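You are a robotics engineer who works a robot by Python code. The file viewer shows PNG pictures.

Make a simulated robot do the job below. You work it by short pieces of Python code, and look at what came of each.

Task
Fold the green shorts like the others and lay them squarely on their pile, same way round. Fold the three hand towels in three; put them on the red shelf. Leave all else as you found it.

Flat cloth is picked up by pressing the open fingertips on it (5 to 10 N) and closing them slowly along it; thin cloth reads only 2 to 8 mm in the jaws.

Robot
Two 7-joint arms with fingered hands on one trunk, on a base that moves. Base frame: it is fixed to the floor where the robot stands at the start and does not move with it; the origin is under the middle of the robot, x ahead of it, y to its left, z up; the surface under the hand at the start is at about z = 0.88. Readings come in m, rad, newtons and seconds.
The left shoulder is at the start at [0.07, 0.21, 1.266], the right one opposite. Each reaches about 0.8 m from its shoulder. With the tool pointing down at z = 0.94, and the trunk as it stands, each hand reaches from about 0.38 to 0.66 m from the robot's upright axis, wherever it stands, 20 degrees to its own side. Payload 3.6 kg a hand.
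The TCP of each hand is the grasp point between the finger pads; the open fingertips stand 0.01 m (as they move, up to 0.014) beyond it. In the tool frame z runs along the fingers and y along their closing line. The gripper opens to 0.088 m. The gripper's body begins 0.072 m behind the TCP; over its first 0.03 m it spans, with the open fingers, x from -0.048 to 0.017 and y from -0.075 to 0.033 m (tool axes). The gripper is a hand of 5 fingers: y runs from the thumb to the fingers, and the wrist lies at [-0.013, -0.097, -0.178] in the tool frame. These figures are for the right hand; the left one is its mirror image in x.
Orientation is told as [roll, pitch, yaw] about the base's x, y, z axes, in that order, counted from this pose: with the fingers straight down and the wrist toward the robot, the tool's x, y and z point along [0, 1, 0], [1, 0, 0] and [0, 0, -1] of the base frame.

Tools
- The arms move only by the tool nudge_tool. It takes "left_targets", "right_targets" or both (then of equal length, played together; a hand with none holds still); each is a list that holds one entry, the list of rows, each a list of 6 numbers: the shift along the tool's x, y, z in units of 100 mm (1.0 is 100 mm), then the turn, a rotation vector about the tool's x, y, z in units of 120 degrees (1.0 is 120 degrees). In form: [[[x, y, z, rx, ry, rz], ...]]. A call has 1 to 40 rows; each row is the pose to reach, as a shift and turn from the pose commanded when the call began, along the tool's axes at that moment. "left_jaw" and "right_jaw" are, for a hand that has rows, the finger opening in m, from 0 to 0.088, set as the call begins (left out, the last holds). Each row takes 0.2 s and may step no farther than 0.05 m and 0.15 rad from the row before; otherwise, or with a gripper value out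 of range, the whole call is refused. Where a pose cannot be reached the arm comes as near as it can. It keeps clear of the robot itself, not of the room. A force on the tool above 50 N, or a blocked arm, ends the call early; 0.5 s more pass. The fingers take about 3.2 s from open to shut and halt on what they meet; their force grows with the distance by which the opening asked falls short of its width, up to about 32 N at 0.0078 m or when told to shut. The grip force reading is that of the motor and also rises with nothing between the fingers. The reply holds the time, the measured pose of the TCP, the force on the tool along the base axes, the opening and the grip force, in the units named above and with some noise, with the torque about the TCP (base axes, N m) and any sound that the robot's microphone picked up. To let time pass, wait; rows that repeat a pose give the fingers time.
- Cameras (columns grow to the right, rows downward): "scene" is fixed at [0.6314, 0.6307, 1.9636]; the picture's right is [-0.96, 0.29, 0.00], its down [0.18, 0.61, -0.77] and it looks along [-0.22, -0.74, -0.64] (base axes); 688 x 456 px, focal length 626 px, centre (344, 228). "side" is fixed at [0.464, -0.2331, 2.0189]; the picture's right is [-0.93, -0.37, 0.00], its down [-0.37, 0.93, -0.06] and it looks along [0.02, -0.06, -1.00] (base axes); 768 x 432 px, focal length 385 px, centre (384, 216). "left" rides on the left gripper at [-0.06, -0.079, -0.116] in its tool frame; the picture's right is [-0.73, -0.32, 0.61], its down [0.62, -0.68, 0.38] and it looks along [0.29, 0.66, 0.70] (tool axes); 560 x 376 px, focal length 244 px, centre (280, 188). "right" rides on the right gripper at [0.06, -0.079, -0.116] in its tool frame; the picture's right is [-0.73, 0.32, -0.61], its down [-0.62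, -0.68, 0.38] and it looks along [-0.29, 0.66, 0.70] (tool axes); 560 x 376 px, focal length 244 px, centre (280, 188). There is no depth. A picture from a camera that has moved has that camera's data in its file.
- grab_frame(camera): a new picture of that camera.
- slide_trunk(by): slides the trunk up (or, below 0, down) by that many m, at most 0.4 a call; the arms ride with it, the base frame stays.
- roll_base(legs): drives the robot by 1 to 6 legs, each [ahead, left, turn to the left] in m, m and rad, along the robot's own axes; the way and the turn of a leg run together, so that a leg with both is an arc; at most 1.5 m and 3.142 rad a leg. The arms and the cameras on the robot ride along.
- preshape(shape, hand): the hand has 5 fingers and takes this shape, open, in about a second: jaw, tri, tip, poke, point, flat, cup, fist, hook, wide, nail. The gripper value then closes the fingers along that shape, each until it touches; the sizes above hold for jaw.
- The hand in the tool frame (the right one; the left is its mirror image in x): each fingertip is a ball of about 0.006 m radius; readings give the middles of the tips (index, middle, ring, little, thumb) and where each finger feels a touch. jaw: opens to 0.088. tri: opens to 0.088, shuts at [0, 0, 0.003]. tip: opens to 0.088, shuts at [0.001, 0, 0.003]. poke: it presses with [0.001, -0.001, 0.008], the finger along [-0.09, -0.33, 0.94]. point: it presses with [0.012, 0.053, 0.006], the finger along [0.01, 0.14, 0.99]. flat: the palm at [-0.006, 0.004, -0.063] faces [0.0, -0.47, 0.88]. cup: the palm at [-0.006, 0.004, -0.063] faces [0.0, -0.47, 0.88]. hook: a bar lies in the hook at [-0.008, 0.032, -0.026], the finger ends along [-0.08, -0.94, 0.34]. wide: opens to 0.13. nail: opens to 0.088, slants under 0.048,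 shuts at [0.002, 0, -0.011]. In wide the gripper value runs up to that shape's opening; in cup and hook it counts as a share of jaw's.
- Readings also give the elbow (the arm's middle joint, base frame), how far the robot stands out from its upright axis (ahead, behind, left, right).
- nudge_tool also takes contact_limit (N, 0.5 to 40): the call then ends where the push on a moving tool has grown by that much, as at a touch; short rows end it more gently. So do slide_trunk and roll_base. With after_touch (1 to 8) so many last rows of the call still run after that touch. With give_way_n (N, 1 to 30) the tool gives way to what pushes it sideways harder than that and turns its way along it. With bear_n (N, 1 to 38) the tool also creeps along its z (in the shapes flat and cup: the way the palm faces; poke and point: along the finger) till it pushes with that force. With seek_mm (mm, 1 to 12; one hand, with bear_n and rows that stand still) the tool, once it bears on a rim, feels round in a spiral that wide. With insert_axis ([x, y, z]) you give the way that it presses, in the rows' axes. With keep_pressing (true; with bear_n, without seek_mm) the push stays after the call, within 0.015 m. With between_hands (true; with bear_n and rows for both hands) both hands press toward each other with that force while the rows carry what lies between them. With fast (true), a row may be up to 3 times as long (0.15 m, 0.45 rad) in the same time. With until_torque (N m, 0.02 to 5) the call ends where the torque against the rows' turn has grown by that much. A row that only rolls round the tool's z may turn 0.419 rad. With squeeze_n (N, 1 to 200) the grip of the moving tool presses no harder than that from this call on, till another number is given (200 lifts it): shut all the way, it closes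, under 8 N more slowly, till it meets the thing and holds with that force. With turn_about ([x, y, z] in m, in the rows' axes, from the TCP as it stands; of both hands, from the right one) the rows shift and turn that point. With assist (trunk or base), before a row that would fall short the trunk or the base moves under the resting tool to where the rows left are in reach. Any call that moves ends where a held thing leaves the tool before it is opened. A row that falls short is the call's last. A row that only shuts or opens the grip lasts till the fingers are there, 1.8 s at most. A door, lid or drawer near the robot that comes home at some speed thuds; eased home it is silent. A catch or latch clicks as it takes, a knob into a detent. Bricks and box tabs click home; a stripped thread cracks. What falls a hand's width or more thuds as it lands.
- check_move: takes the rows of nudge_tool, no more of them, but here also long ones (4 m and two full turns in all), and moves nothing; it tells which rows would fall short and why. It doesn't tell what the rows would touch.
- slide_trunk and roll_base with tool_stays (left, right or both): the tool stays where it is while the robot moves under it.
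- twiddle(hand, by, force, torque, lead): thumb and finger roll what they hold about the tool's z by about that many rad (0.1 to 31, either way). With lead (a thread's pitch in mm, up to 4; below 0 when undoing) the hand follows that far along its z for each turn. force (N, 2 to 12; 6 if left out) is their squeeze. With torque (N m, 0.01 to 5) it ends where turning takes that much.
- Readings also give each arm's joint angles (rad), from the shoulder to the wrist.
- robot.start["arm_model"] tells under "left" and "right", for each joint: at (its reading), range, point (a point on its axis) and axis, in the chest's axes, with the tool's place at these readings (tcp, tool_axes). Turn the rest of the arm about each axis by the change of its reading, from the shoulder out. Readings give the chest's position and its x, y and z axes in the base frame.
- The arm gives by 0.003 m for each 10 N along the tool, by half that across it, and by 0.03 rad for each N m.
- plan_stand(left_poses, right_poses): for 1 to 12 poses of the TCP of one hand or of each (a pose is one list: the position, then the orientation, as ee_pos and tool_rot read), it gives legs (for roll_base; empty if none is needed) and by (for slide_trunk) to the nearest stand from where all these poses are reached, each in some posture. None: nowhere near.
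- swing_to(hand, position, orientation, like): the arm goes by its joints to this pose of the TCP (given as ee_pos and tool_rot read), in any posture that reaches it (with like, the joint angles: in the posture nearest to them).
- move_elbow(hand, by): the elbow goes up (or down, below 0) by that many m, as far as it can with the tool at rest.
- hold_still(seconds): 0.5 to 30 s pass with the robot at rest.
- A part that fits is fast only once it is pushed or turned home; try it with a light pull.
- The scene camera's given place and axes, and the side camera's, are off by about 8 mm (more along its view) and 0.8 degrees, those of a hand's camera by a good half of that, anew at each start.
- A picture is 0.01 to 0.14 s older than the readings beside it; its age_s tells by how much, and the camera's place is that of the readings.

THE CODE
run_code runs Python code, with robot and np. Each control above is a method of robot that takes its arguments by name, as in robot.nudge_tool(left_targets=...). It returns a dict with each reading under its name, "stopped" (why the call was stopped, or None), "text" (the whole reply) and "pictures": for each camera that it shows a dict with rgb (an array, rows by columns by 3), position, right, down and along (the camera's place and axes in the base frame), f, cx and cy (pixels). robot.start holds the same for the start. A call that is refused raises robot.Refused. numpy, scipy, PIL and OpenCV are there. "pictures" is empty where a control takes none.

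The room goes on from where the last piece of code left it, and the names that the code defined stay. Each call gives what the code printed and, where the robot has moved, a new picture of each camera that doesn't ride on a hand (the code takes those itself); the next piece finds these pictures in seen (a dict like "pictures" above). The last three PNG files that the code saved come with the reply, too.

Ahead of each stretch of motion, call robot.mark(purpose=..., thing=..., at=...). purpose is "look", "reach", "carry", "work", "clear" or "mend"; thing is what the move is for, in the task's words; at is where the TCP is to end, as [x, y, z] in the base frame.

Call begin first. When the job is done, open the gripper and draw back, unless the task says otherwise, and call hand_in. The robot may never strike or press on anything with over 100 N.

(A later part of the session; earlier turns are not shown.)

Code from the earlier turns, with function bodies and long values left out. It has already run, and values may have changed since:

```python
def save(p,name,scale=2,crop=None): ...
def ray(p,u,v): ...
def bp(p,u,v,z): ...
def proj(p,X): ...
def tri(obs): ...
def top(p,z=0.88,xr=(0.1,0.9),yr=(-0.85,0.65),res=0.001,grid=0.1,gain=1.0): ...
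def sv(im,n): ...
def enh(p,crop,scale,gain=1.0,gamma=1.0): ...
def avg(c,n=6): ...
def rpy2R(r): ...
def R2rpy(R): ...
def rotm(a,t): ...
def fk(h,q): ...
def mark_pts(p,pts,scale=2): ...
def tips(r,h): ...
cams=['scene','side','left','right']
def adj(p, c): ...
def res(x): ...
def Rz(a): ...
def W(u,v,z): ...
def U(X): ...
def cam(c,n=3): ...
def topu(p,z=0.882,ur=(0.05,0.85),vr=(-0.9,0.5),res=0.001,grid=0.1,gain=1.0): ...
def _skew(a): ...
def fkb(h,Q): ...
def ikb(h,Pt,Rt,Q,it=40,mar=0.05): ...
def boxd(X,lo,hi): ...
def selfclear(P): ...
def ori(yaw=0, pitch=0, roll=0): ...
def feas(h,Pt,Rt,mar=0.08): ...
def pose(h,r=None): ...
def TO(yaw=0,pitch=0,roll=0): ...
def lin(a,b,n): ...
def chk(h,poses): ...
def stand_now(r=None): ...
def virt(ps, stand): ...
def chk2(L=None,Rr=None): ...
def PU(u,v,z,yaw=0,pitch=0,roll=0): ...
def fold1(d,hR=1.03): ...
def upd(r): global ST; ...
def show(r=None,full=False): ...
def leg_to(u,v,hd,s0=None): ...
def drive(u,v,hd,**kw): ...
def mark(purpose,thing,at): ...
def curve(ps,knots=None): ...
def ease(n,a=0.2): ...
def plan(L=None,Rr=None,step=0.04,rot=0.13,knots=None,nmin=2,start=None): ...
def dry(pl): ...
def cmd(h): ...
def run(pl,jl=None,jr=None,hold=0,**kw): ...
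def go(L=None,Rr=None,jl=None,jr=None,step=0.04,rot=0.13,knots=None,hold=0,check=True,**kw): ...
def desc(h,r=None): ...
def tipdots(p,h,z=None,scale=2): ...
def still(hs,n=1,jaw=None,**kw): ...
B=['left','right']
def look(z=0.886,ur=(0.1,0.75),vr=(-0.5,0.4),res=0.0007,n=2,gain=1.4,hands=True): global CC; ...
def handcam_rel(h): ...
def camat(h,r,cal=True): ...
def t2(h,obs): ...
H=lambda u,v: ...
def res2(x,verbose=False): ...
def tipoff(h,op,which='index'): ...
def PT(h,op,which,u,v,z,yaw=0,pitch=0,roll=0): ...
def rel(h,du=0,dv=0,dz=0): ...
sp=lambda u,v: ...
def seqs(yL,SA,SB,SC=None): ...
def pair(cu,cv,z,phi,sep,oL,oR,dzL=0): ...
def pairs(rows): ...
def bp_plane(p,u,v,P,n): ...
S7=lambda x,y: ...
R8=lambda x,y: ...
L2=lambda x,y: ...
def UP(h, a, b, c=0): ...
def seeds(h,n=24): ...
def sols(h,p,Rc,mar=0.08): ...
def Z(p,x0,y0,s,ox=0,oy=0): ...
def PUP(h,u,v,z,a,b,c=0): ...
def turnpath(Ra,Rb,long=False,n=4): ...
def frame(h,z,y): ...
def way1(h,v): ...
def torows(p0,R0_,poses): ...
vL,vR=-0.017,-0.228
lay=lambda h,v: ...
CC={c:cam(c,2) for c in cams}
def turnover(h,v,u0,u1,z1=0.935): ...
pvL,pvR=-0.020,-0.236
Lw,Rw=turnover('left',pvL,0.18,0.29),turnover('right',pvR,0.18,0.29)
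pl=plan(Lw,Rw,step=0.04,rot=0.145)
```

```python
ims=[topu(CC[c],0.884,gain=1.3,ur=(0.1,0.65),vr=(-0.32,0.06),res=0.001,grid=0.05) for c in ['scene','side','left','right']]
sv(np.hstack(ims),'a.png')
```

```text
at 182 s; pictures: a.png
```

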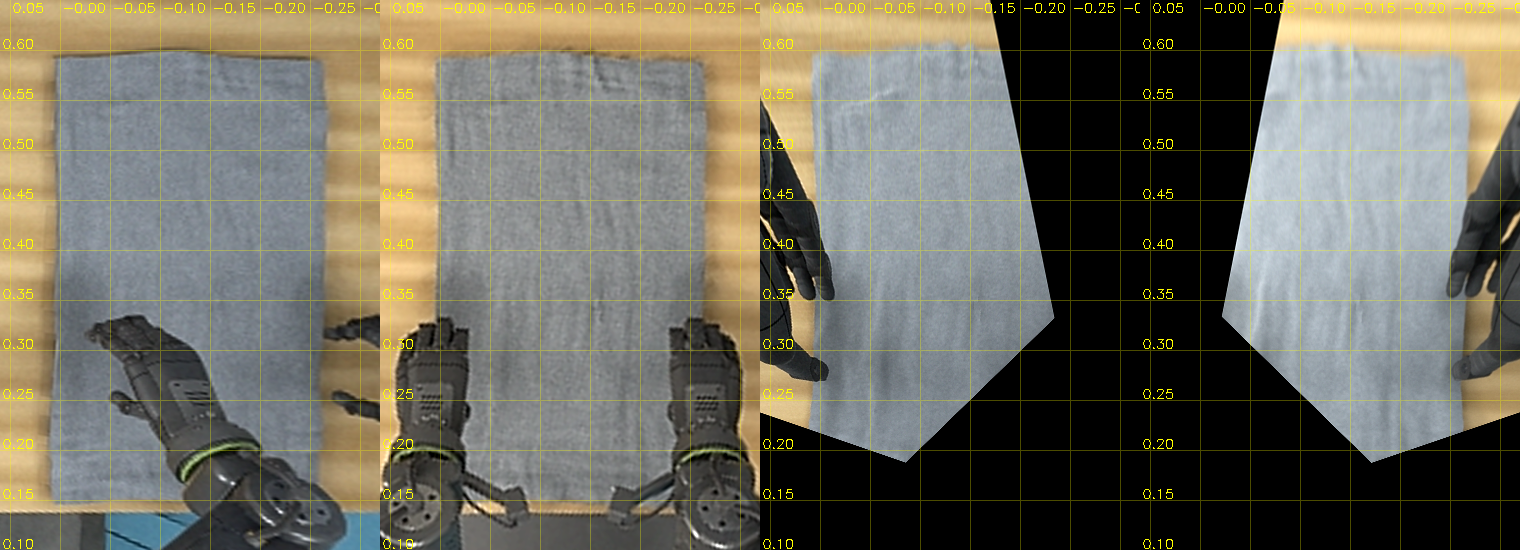

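```python
mark('reach','grey hand towel',(0.29,-0.128,0.891))
go([PU(0.292,-0.021,0.902)],[PU(0.289,-0.235,0.902)],step=0.02)
still(B,4,bear_n=7);show()
still(B,4,jaw=0,bear_n=7);show()
CC={c:cam(c,2) for c in cams}
sv(enh(CC['left'],(0,0,560,376),1.5,1.5),'a.png');sv(enh(CC['right'],(0,0,560,376),1.5,1.3),'b.png')
```

```text
t 184.4 stopped: None stand [-0.217 -0.126  0.124  1.388]
  L uvz=[0.2918, -0.0207, 0.8949] ypr=[0.2, 0.2, 0.1] F=[0.2, -0.2, 0.9] open=0.0454 grip=0.0 q=[0.94, 0.53, -1.75, 1.52, 0.24, -0.97, 1.59] elb=[0.07, 0.22, 1.22]
  R uvz=[0.2892, -0.2349, 0.8936] ypr=[0.0, 0.3, 0.2] F=[0.7, -0.4, 2.6] open=0.0461 grip=0.0 q=[0.91, 0.56, -1.71, 1.54, 0.22, -0.97, 1.57] elb=[0.07, -0.47, 1.22]
   > left_mean force: [0.29, -0.16, 0.8]
   > right_mean force: [0.12, -0.13, 0.45]
   > left joints allow a turn about the tool's z of: [1.047, -1.92]
   > right joints allow a turn about the tool's z of: [1.92, -1.047]
t 187.8 stopped: None stand [-0.217 -0.126  0.124  1.388]
  L uvz=[0.2919, -0.0215, 0.8942] ypr=[0.2, 0.3, -0.1] F=[-0.8, -1.2, 7.2] open=0.0 grip=32.0 q=[0.94, 0.52, -1.74, 1.51, 0.24, -0.96, 1.58] elb=[0.07, 0.21, 1.22]
  R uvz=[0.2884, -0.2337, 0.8938] ypr=[0.1, 0.3, 0.4] F=[-0.9, 1.3, 6.2] open=0.0 grip=32.3 q=[0.91, 0.56, -1.71, 1.54, 0.22, -0.96, 1.56] elb=[0.07, -0.47, 1.22]
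   > left_mean force: [-0.94, -1.08, 7.48]
   > right_mean force: [-0.31, 1.18, 6.51]
   > left joints allow a turn about the tool's z of: [2.094, -1.92]
   > right joints allow a turn about the tool's z of: [1.92, -1.047]
at 188 s; pictures: scene, side, a.png, b.png
```

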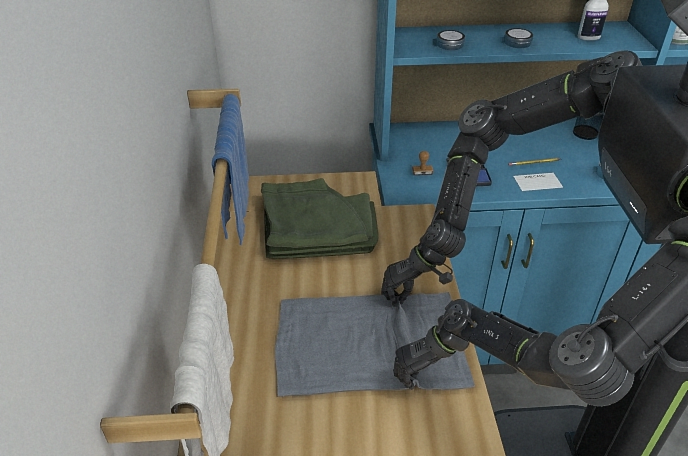

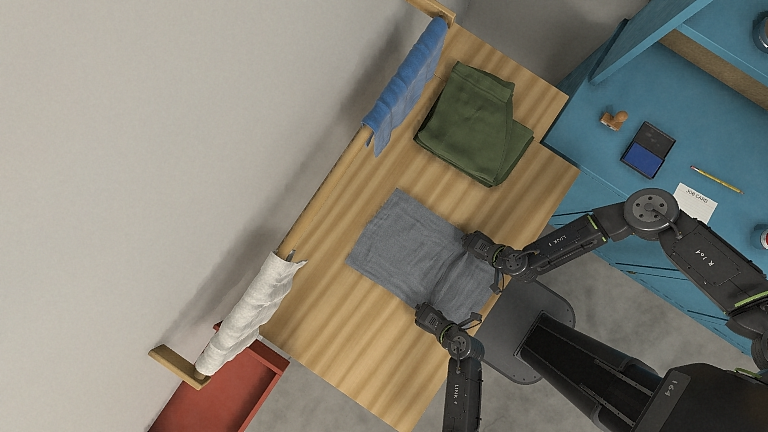

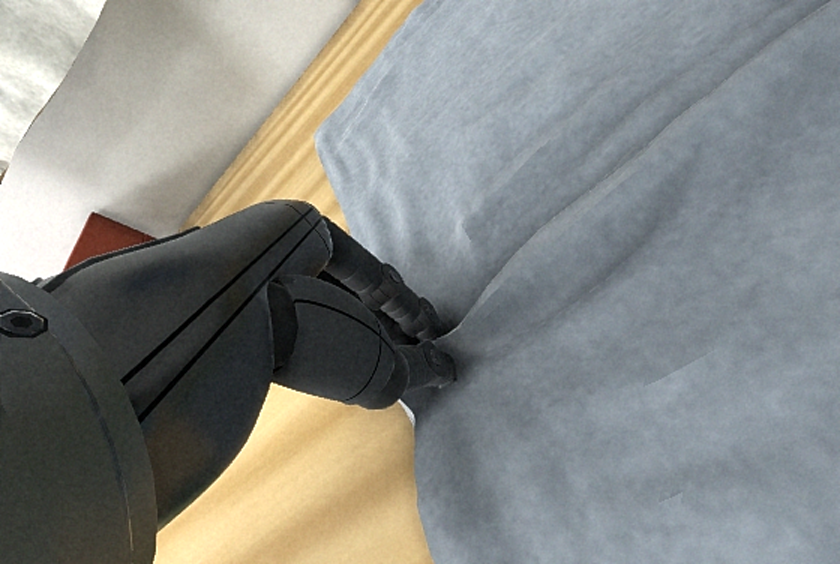

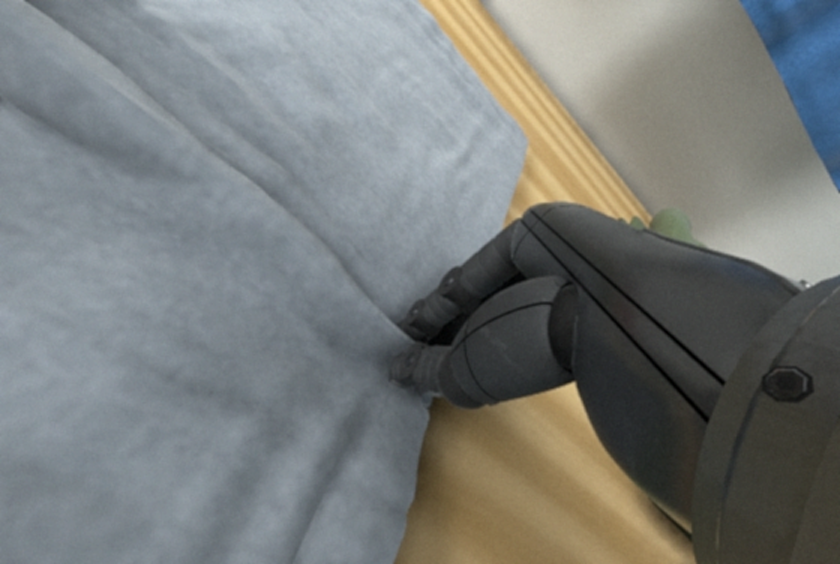

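```python
mark('work','grey hand towel',(0.32,-0.128,1.285))
hv=0.107;cv=-0.128
up=lambda v:[PU(0.295,v,0.95,0,0),PU(0.315,v,1.12,0,12),PU(0.32,v,1.285,0,25)]
go(up(cv+hv),up(cv-hv),step=0.035)
show()
CC={c:cam(c,2) for c in cams}
sv(enh(CC['scene'],(300,80,560,420),3,1.3),'c.png')
sv(enh(CC['left'],(0,0,560,376),1.5,1.5),'a.png');sv(enh(CC['right'],(0,0,560,376),1.5,1.3),'b.png')
```

```text
t 191.1 stopped: None stand [-0.217 -0.126  0.124  1.389]
  L uvz=[0.3214, -0.0207, 1.2816] ypr=[-0.4, 24.5, 0.1] F=[-0.1, 0.4, -0.6] open=0.0 grip=32.1 q=[1.87, 0.74, -1.85, 2.22, 0.61, -1.36, 1.67] elb=[0.09, 0.27, 1.46]
  R uvz=[0.323, -0.2336, 1.2815] ypr=[0.2, 24.4, -0.4] F=[-0.2, 0.3, -0.5] open=0.0 grip=32.3 q=[1.84, 0.77, -1.81, 2.22, 0.6, -1.38, 1.64] elb=[0.09, -0.53, 1.45]
   > left joints allow a turn about the tool's z of: [1.047, -1.745]
   > right joints allow a turn about the tool's z of: [1.745, -1.047]
at 191 s; pictures: scene, side, c.png, a.png, b.png
```

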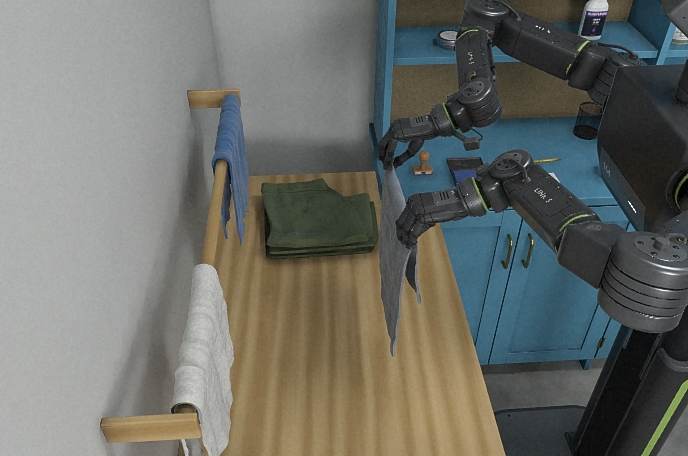

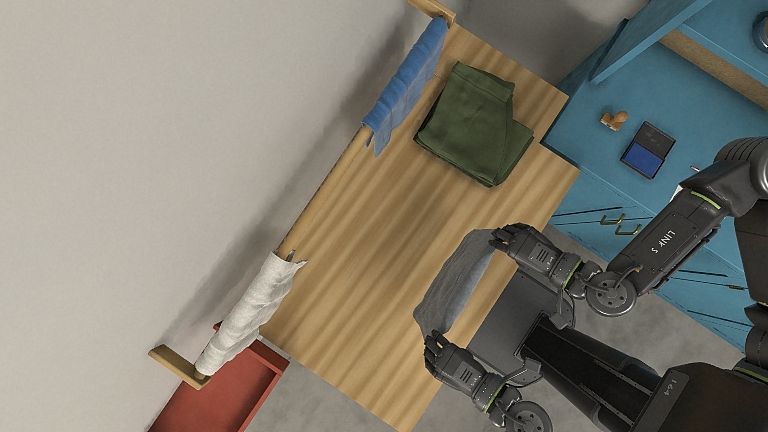

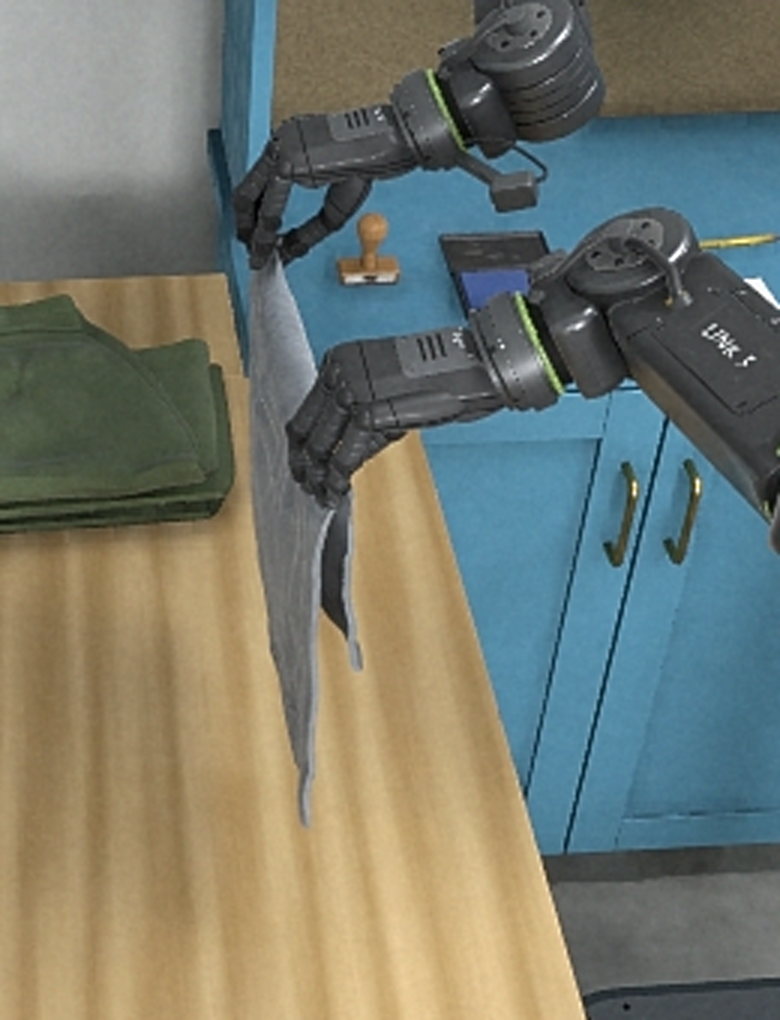

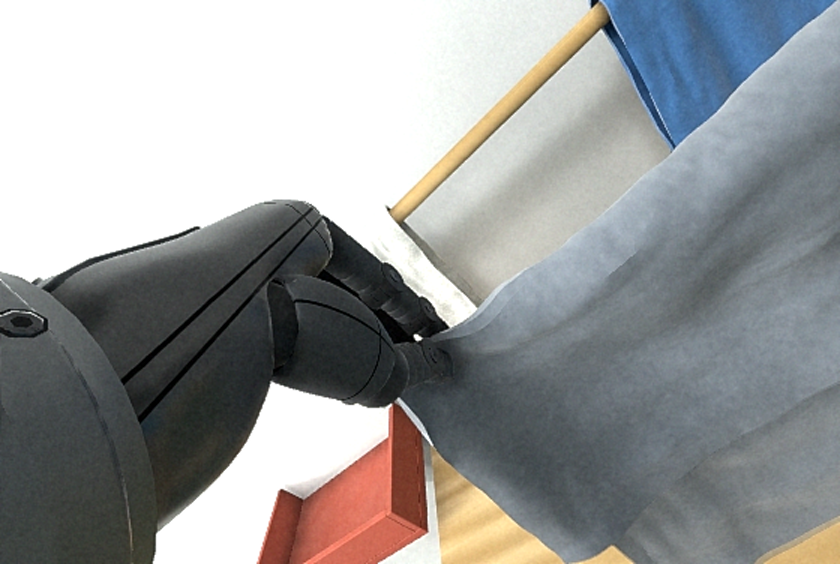

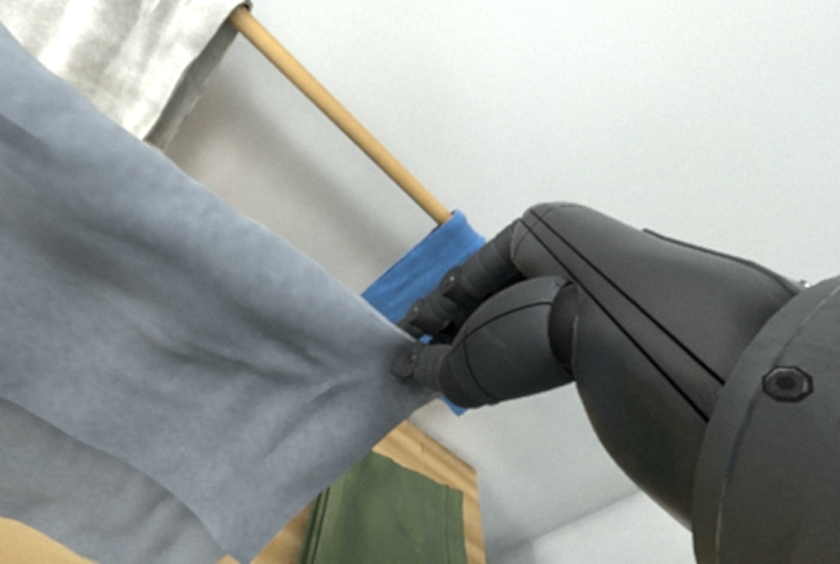

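```python
sc3=Z(CC['scene'],300,80,3);l15=Z(CC['left'],0,0,1.5);G2=dict(CC)
for n,o in [('A L',sc3(358,669)),('B L',sc3(306,826))]:
    print(n,[U(bp_plane(*o,W(0,vv,0),W(0,1,0))).round(3) for vv in (0.0,0.007,0.014)])
sv(enh(CC['left'],(160,255,300,376),8,1.1),'a.png')
```

```text
A L [array([0.296, 0.   , 1.139]), array([0.298, 0.007, 1.147]), array([0.299, 0.014, 1.154])]
B L [array([0.319, 0.   , 0.991]), array([0.32 , 0.007, 1.   ]), array([0.322, 0.014, 1.009])]
at 191 s; pictures: a.png
```

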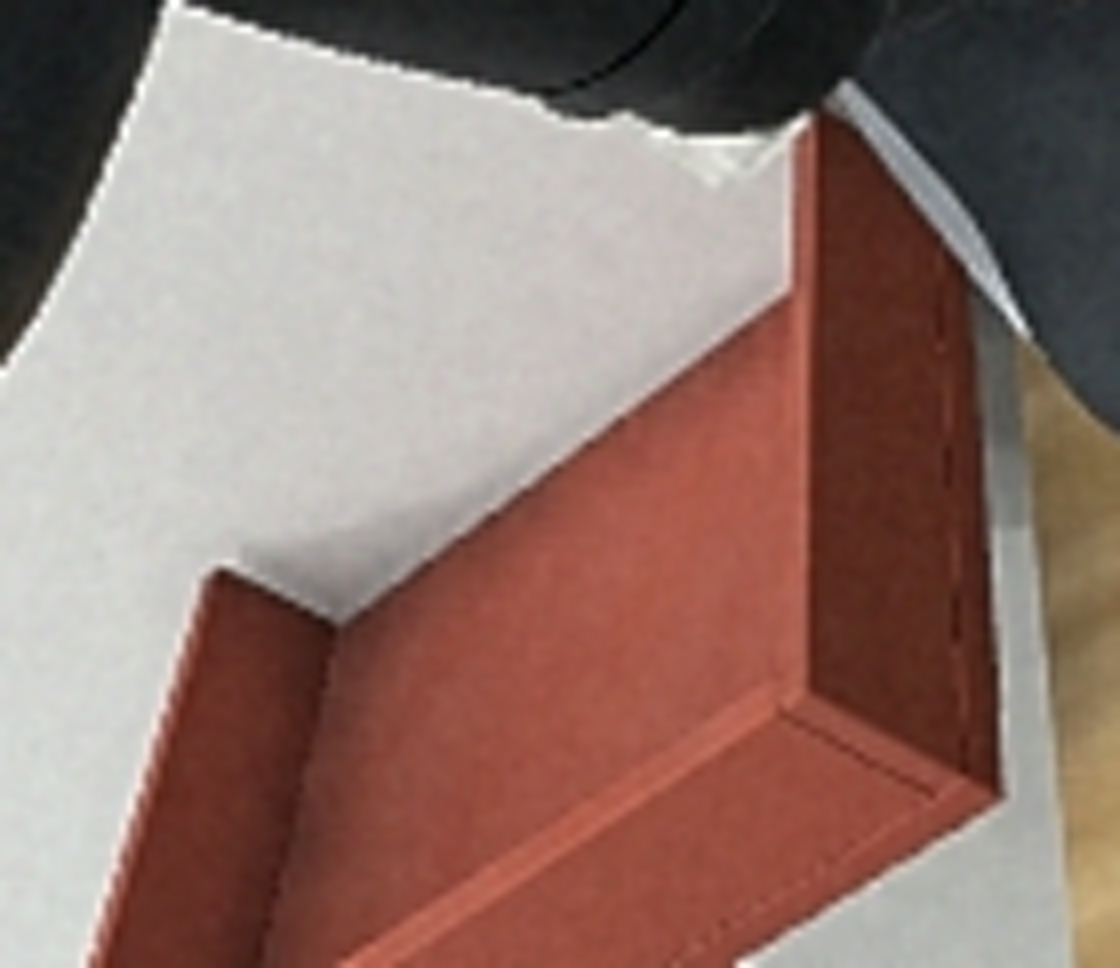

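```python
l8=Z(CC['left'],160,255,8)
for n,o in [('Rwall top front',[S7(1072,506),R8(280,495),l8(810,692)]),('Rwall bot front',[S7(1120,436),R8(180,640),l8(1003,797)]),('Rwall top back',[S7(597,173),R8(650,832),l8(815,110)]),
            ('L top back',[R8(575,545),l8(220,568)]),('L floor back',[R8(505,625),l8(338,628)])]:
    X,e=tri(o);print(n,U(X).round(3),np.round(e,4))
for n,o in [('L top back',l8(220,568)),('L floor back',l8(338,628)),('floor/wall',l8(790,296))]:
    print(n,[U(bp_plane(*o,W(uw,0,0),W(1,0,0))).round(3) for uw in (0.75,0.755,0.76,0.765)])
print('floor top at front',[U(bp_plane(*l8(935,797),W(uw,0,0),W(1,0,0))).round(3) for uw in (0.535,)])
```

```text
Rwall top front [0.534 0.326 0.972] [0.0024 0.003  0.0012]
Rwall bot front [0.536 0.325 0.897] [0.0026 0.0027 0.0037]
Rwall top back [0.755 0.328 0.973] [0.0053 0.0045 0.001 ]
L top back [0.746 0.691 0.975] [0.0021 0.0021]
L floor back [0.746 0.689 0.914] [0.0012 0.0012]
L top back [array([0.75 , 0.695, 0.975]), array([0.755, 0.702, 0.971]), array([0.76 , 0.709, 0.968]), array([0.765, 0.716, 0.964])]
L floor back [array([0.75 , 0.694, 0.912]), array([0.755, 0.701, 0.908]), array([0.76 , 0.708, 0.904]), array([0.765, 0.715, 0.9  ])]
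floor/wall [array([0.75 , 0.405, 0.913]), array([0.755, 0.41 , 0.909]), array([0.76 , 0.414, 0.905]), array([0.765, 0.418, 0.901])]
floor top at front [array([0.535, 0.338, 0.908])]
at 191 s; pictures: none, as the robot has not moved
```

```python
CV=0.52
def P2(rows,cv=CV,hv=0.107,start=None):
    return [PU(u,cv+hv,z,0,p) for u,z,p in rows],[PU(u,cv-hv,z,0,p) for u,z,p in rows]
st3=[0.04,CV,0,1.389]
ph1=[(0.566,1.235,25),(0.570,1.203,27),(0.60,1.180,30),(0.665,1.123,37),(0.730,1.064,42)]
ph2=[(0.725,1.050,41),(0.69,1.022,32),(0.645,0.987,20),(0.598,0.956,10)]
Lw,Rw=P2(ph1+ph2);t=dry(plan(virt(Lw,st3),virt(Rw,st3)));print(t)
if 'every row' in t:
    mark('carry','grey hand towel',(0.58,CV,1.282))
    drive(0.04,CV,0);show()
    CC={c:cam(c,2) for c in cams}
    sv(enh(CC['left'],(0,0,560,376),1.5,1.3),'a.png');sv(enh(CC['right'],(0,0,560,376),1.5,1.1),'b.png')
```

```text
17 rows: every row is in reach
t 198.4 stopped: None stand [0.043 0.521 0.01  1.389]
  L uvz=[0.5808, 0.6205, 1.282] ypr=[-0.9, 24.9, 0.2] F=[-0.2, 0.3, -0.1] open=0.0 grip=31.9 q=[1.87, 0.74, -1.85, 2.22, 0.6, -1.36, 1.67] elb=[0.35, 0.92, 1.45]
  R uvz=[0.5805, 0.4073, 1.2817] ypr=[-0.3, 24.5, -0.4] F=[0.4, 0.3, 0.0] open=0.0 grip=31.6 q=[1.84, 0.77, -1.81, 2.22, 0.6, -1.38, 1.64] elb=[0.34, 0.12, 1.45]
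at 199 s; pictures: scene, side, a.png, b.png
```

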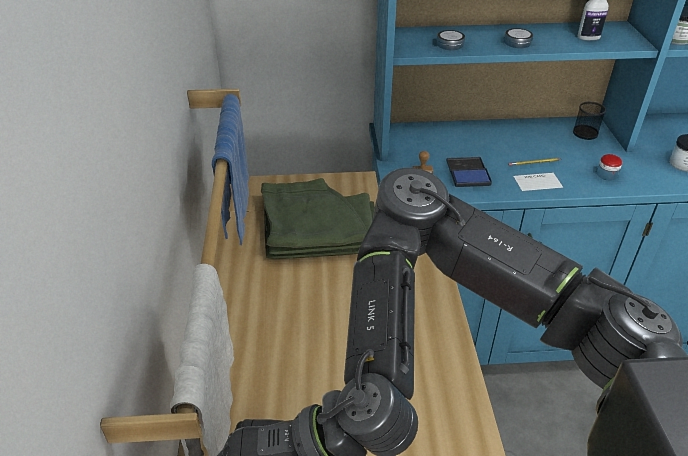

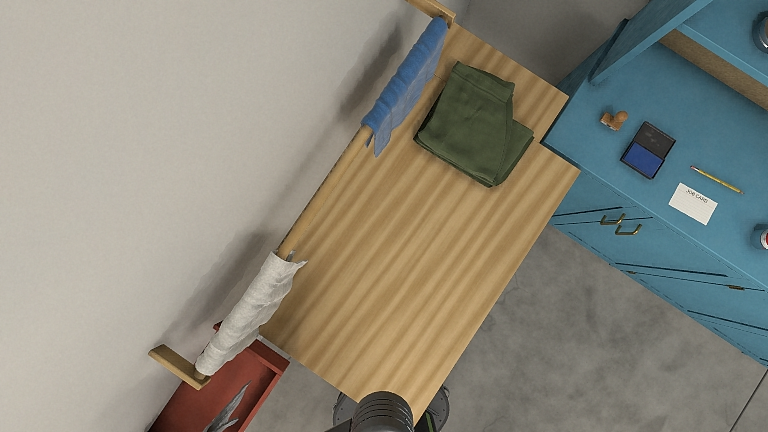

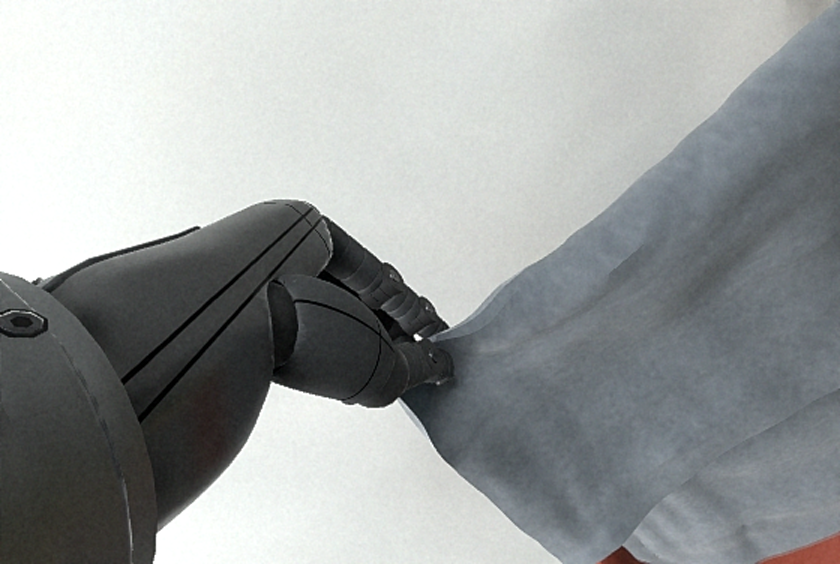

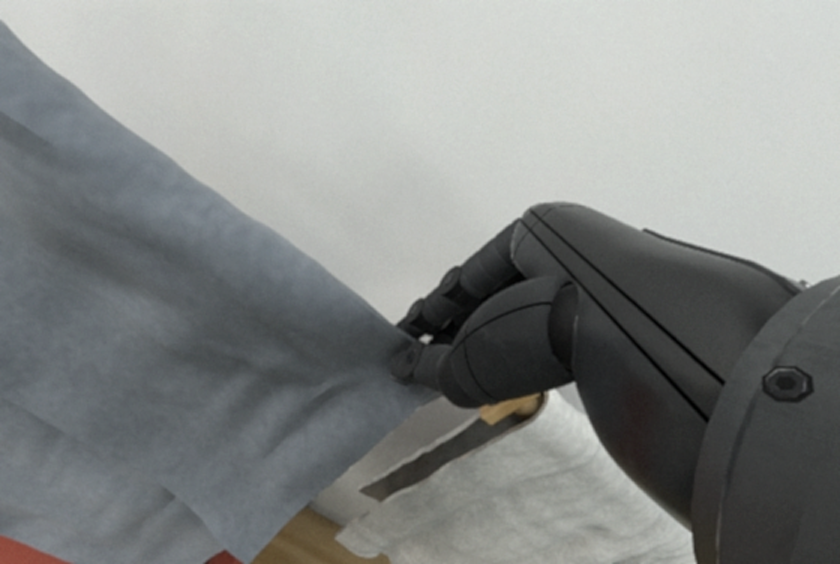

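```python
CC['side']=cam('side',4)
sv(enh(CC['side'],(140,320,310,432),7,1.5),'a.png')
sv(topu(CC['side'],0.997,gain=1.5,ur=(0.48,0.8),vr=(0.28,0.75),res=0.0005,grid=0.05),'b.png')
```

```text
at 201 s; pictures: a.png, b.png
```

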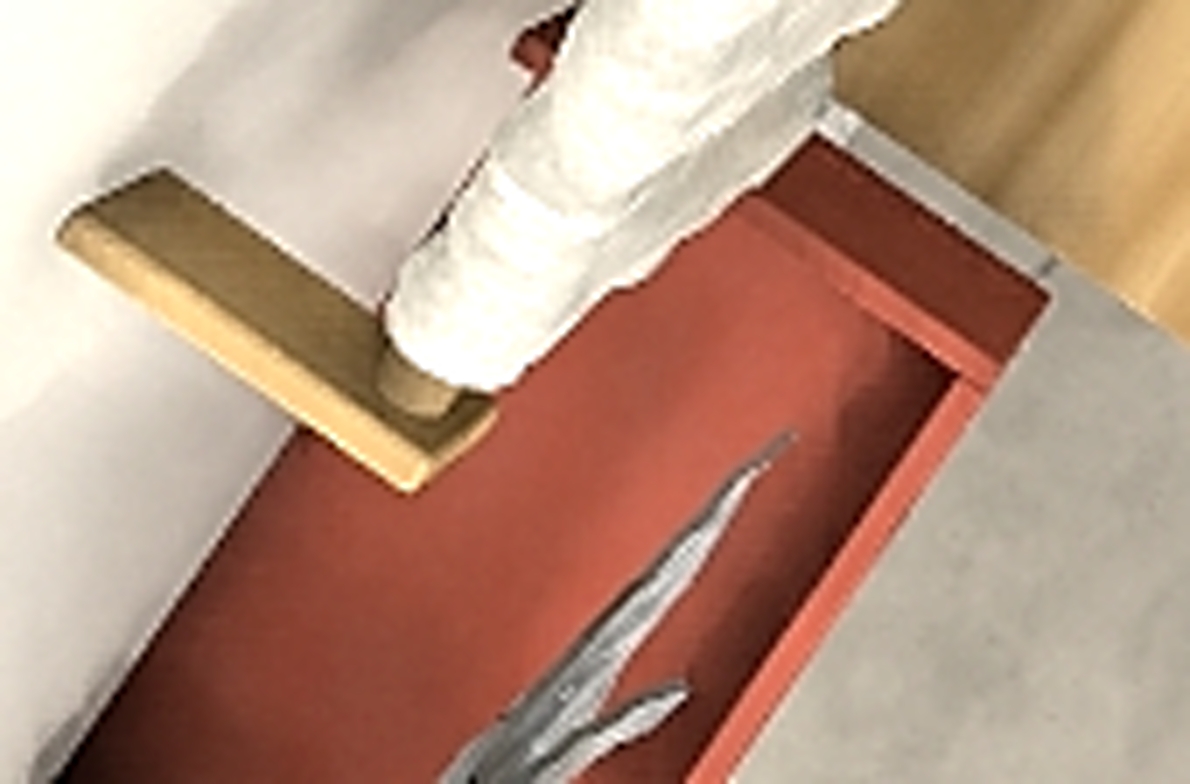

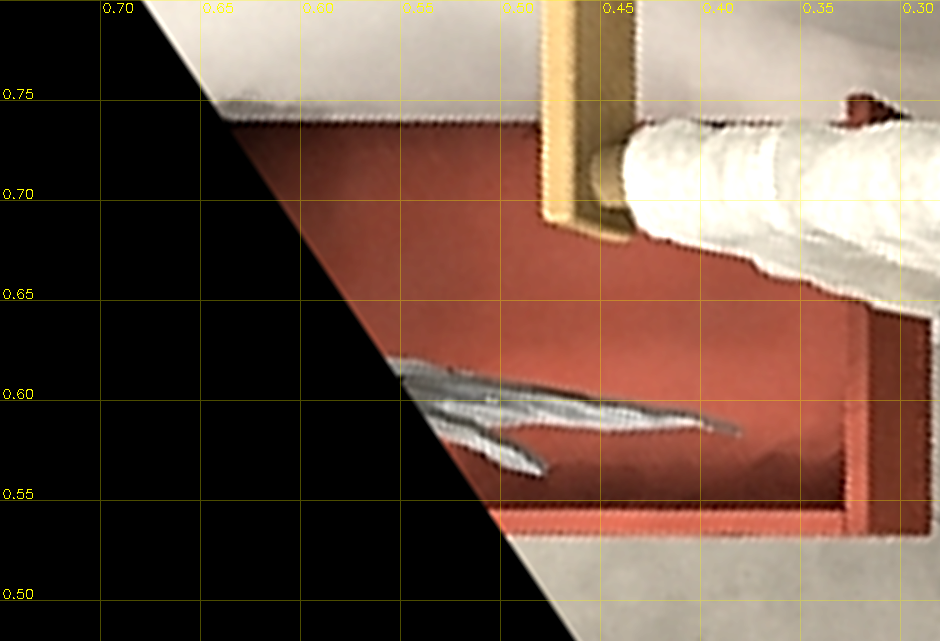

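```python
mark('work','grey hand towel',(0.73,CV,1.064))
ph1=[(0.563,1.232,25),(0.566,1.203,27),(0.598,1.179,30),(0.664,1.122,37),(0.729,1.064,42)]
Lw,Rw=P2(ph1);go(Lw,Rw,step=0.02);show()
def traylook(z=0.915,n=3,g=1.5):
    global CC
    CC={c:cam(c,n) for c in ['side','left','right']}
    sv(np.vstack([enh(CC['left'],(0,0,560,376),1.8,1.3),enh(CC['right'],(0,0,560,376),1.8,1.1)]),'a.png')
    sv(topu(CC['side'],z,gain=g,ur=(0.48,0.8),vr=(0.3,0.77),res=0.0005,grid=0.05),'b.png')
traylook()
```

```text
t 205.2 stopped: None stand [0.043 0.521 0.01  1.388]
  L uvz=[0.7294, 0.6274, 1.064] ypr=[0.2, 41.9, -0.2] F=[-0.1, 0.9, -0.6] open=0.0 grip=32.1 q=[1.32, 0.42, -2.06, 1.36, -0.28, -1.03, 2.17] elb=[0.39, 0.83, 1.3]
  R uvz=[0.729, 0.413, 1.0633] ypr=[0.0, 41.9, 0.0] F=[-0.1, 0.4, -0.4] open=0.0 grip=31.6 q=[1.31, 0.41, -2.04, 1.35, -0.29, -1.03, 2.16] elb=[0.39, 0.21, 1.3]
   > left joints allow a turn about the tool's z of: [1.222, -1.396]
   > right joints allow a turn about the tool's z of: [0.873, -1.222]
at 205 s; pictures: scene, side, a.png, b.png
```

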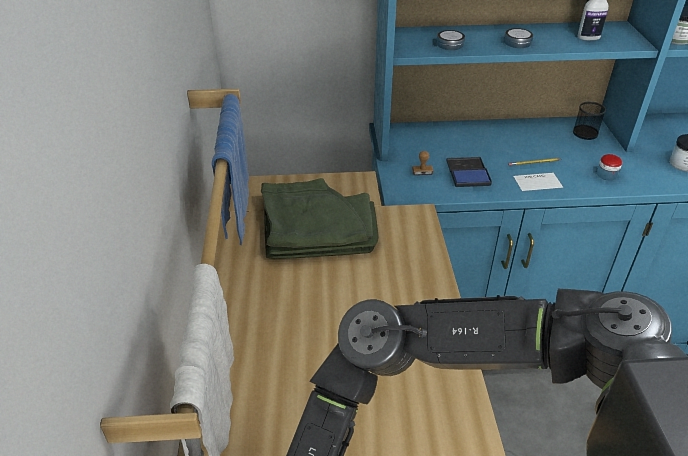

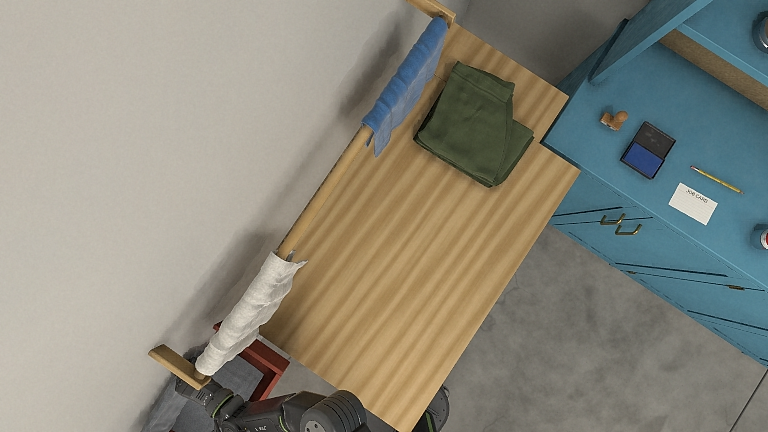

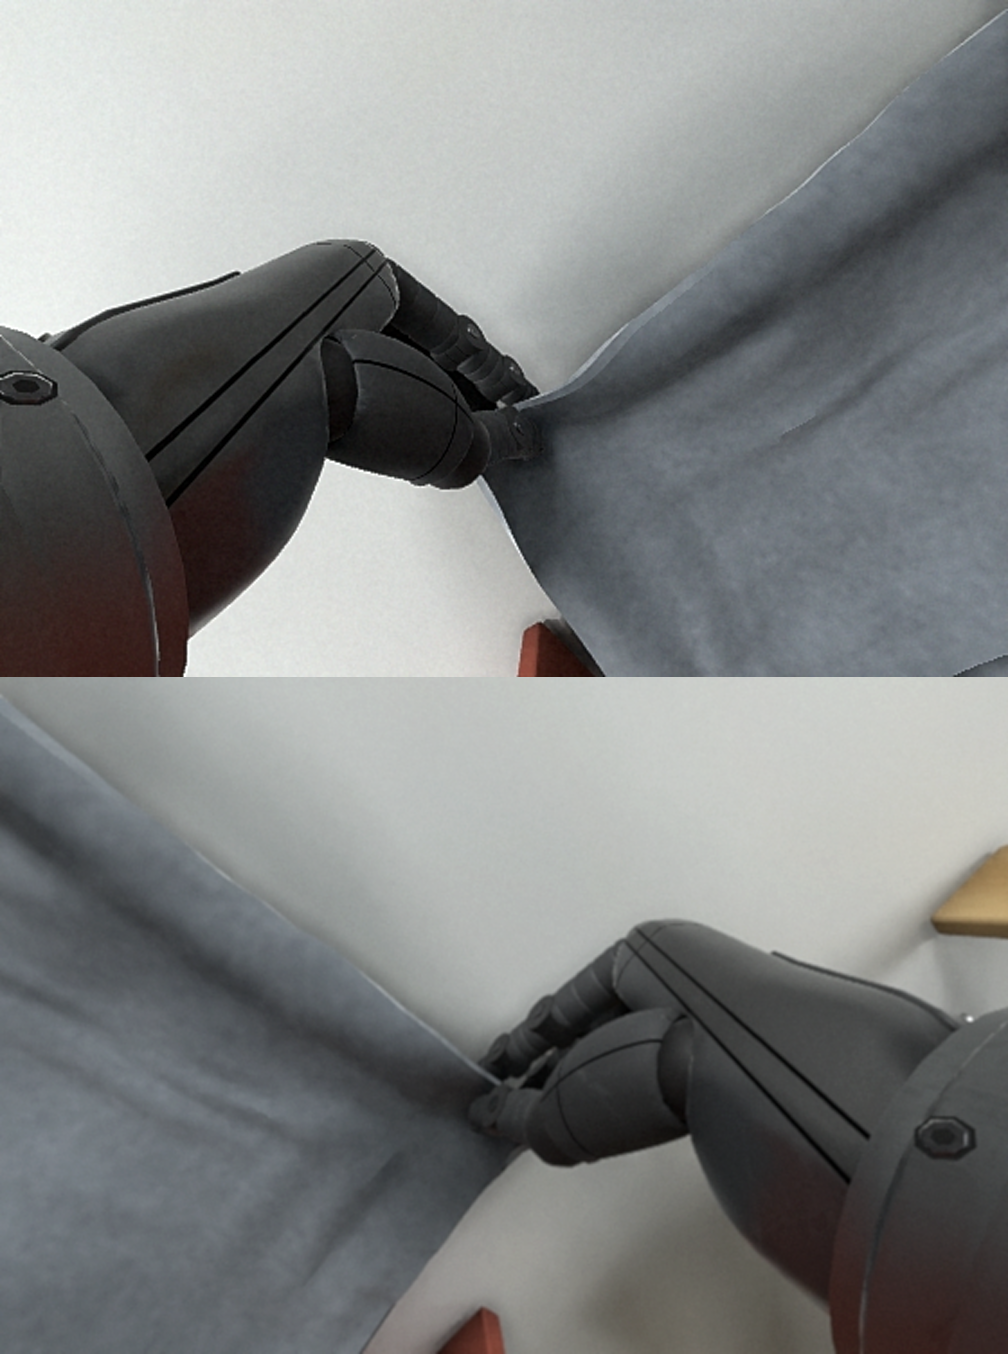

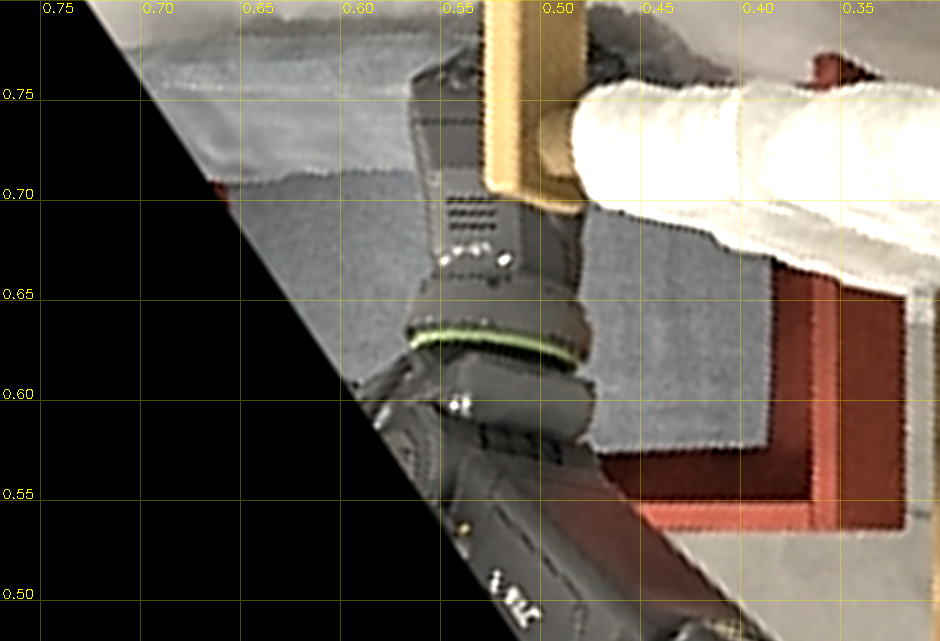

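```python
mark('work','grey hand towel',(0.60,CV,0.958))
ph2=[(0.728,1.052,42),(0.712,1.036,38),(0.678,1.011,30),(0.64,0.984,20),(0.603,0.959,10)]
Lw,Rw=P2(ph2);go(Lw,Rw,step=0.018,rot=0.1);show()
traylook(0.92)
```

```text
t 208.4 stopped: None stand [0.043 0.521 0.01  1.388]
  L uvz=[0.6026, 0.6274, 0.9585] ypr=[-0.1, 9.9, 0.1] F=[0.3, -0.0, 0.3] open=0.0 grip=32.3 q=[1.33, 0.48, -2.15, 1.6, 0.23, -0.95, 1.95] elb=[0.38, 0.85, 1.3]
  R uvz=[0.6033, 0.4129, 0.9594] ypr=[0.0, 10.0, 0.1] F=[0.6, 0.1, 0.6] open=0.0 grip=32.4 q=[1.31, 0.48, -2.11, 1.59, 0.23, -0.96, 1.92] elb=[0.38, 0.19, 1.3]
   > left joints allow a turn about the tool's z of: [2.618, -2.094]
   > right joints allow a turn about the tool's z of: [2.094, -2.618]
at 208 s; pictures: scene, side, a.png, b.png
```

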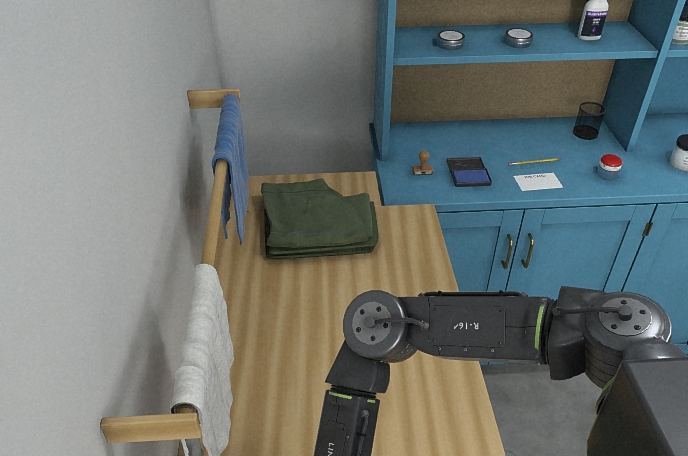

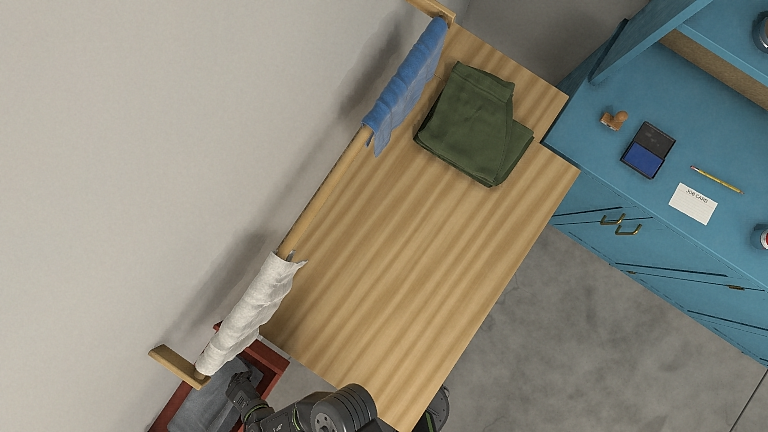

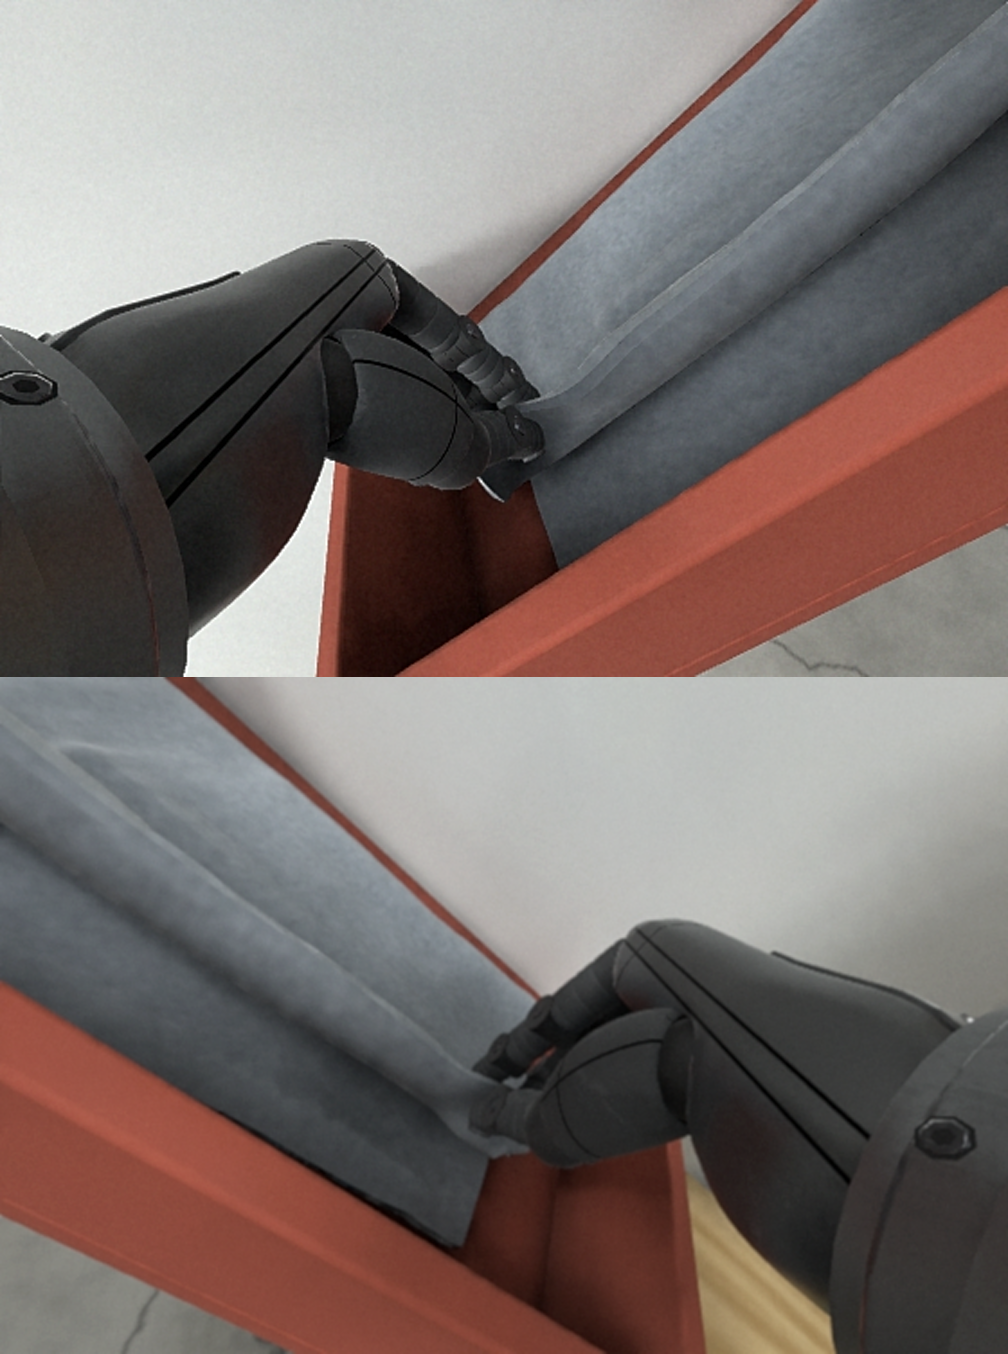

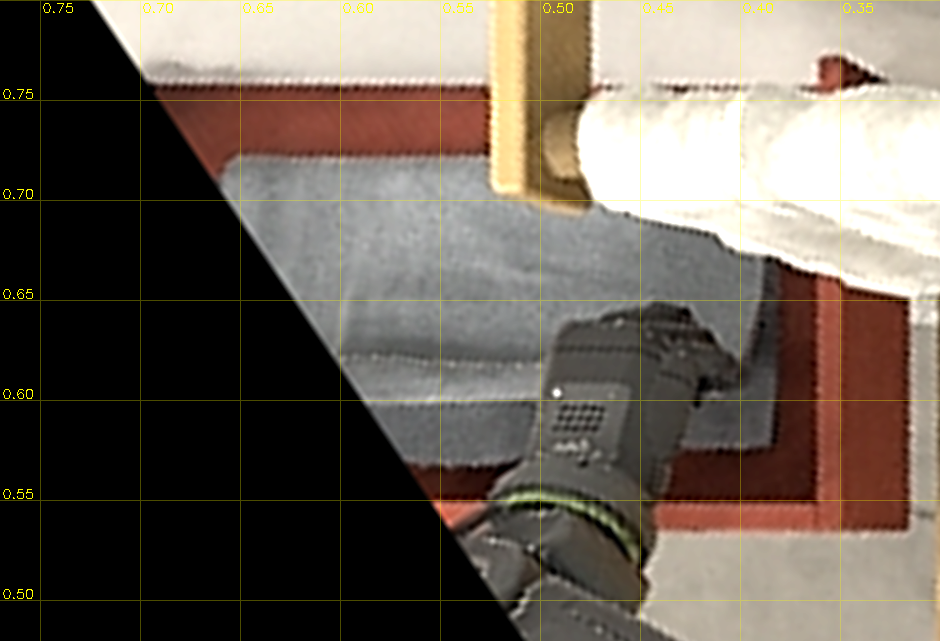

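```python
Lw,Rw=P2([(0.594,0.948,6)]);go(Lw,Rw,step=0.01,rot=0.05)
mark('clear','grey hand towel',(0.56,CV,1.04))
still(B,1,jaw=0.022);show()
Lw,Rw=P2([(0.594,0.985,6),(0.57,1.04,5)]);go(Lw,Rw,jl=0.055,jr=0.055,step=0.03);show()
traylook(0.92)
```

```text
t 210.6 stopped: None stand [0.043 0.521 0.01  1.388]
  L uvz=[0.5944, 0.6263, 0.9482] ypr=[-0.1, 6.3, -0.2] F=[0.5, 0.4, 0.6] open=0.0249 grip=0.0 q=[1.32, 0.47, -2.15, 1.58, 0.3, -0.92, 1.91] elb=[0.39, 0.85, 1.3]
  R uvz=[0.5941, 0.4136, 0.9486] ypr=[0.0, 6.1, -0.1] F=[0.2, -0.3, 0.1] open=0.0233 grip=0.1 q=[1.3, 0.47, -2.12, 1.57, 0.31, -0.93, 1.87] elb=[0.38, 0.19, 1.3]
   > left_mean force: [0.39, 0.28, 0.41]
   > right_mean force: [0.29, -0.14, 0.14]
   > left joints allow a turn about the tool's z of: [2.443, -1.92]
   > right joints allow a turn about the tool's z of: [1.92, -2.269]
t 212.0 stopped: None stand [0.043 0.521 0.01  1.388]
  L uvz=[0.57, 0.6274, 1.0399] ypr=[0.4, 5.0, 0.3] F=[0.2, 0.1, 0.1] open=0.0528 grip=0.1 q=[1.54, 0.58, -2.14, 1.89, 0.49, -1.08, 1.84] elb=[0.38, 0.88, 1.36]
  R uvz=[0.5696, 0.4128, 1.0395] ypr=[-0.1, 5.1, 0.1] F=[0.2, 0.0, -0.3] open=0.0535 grip=0.1 q=[1.5, 0.59, -2.09, 1.89, 0.47, -1.08, 1.8] elb=[0.38, 0.16, 1.36]
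   > left joints allow a turn about the tool's z of: [1.047, -2.094]
   > right joints allow a turn about the tool's z of: [2.094, -1.047]
at 212 s; pictures: scene, side, a.png, b.png
```

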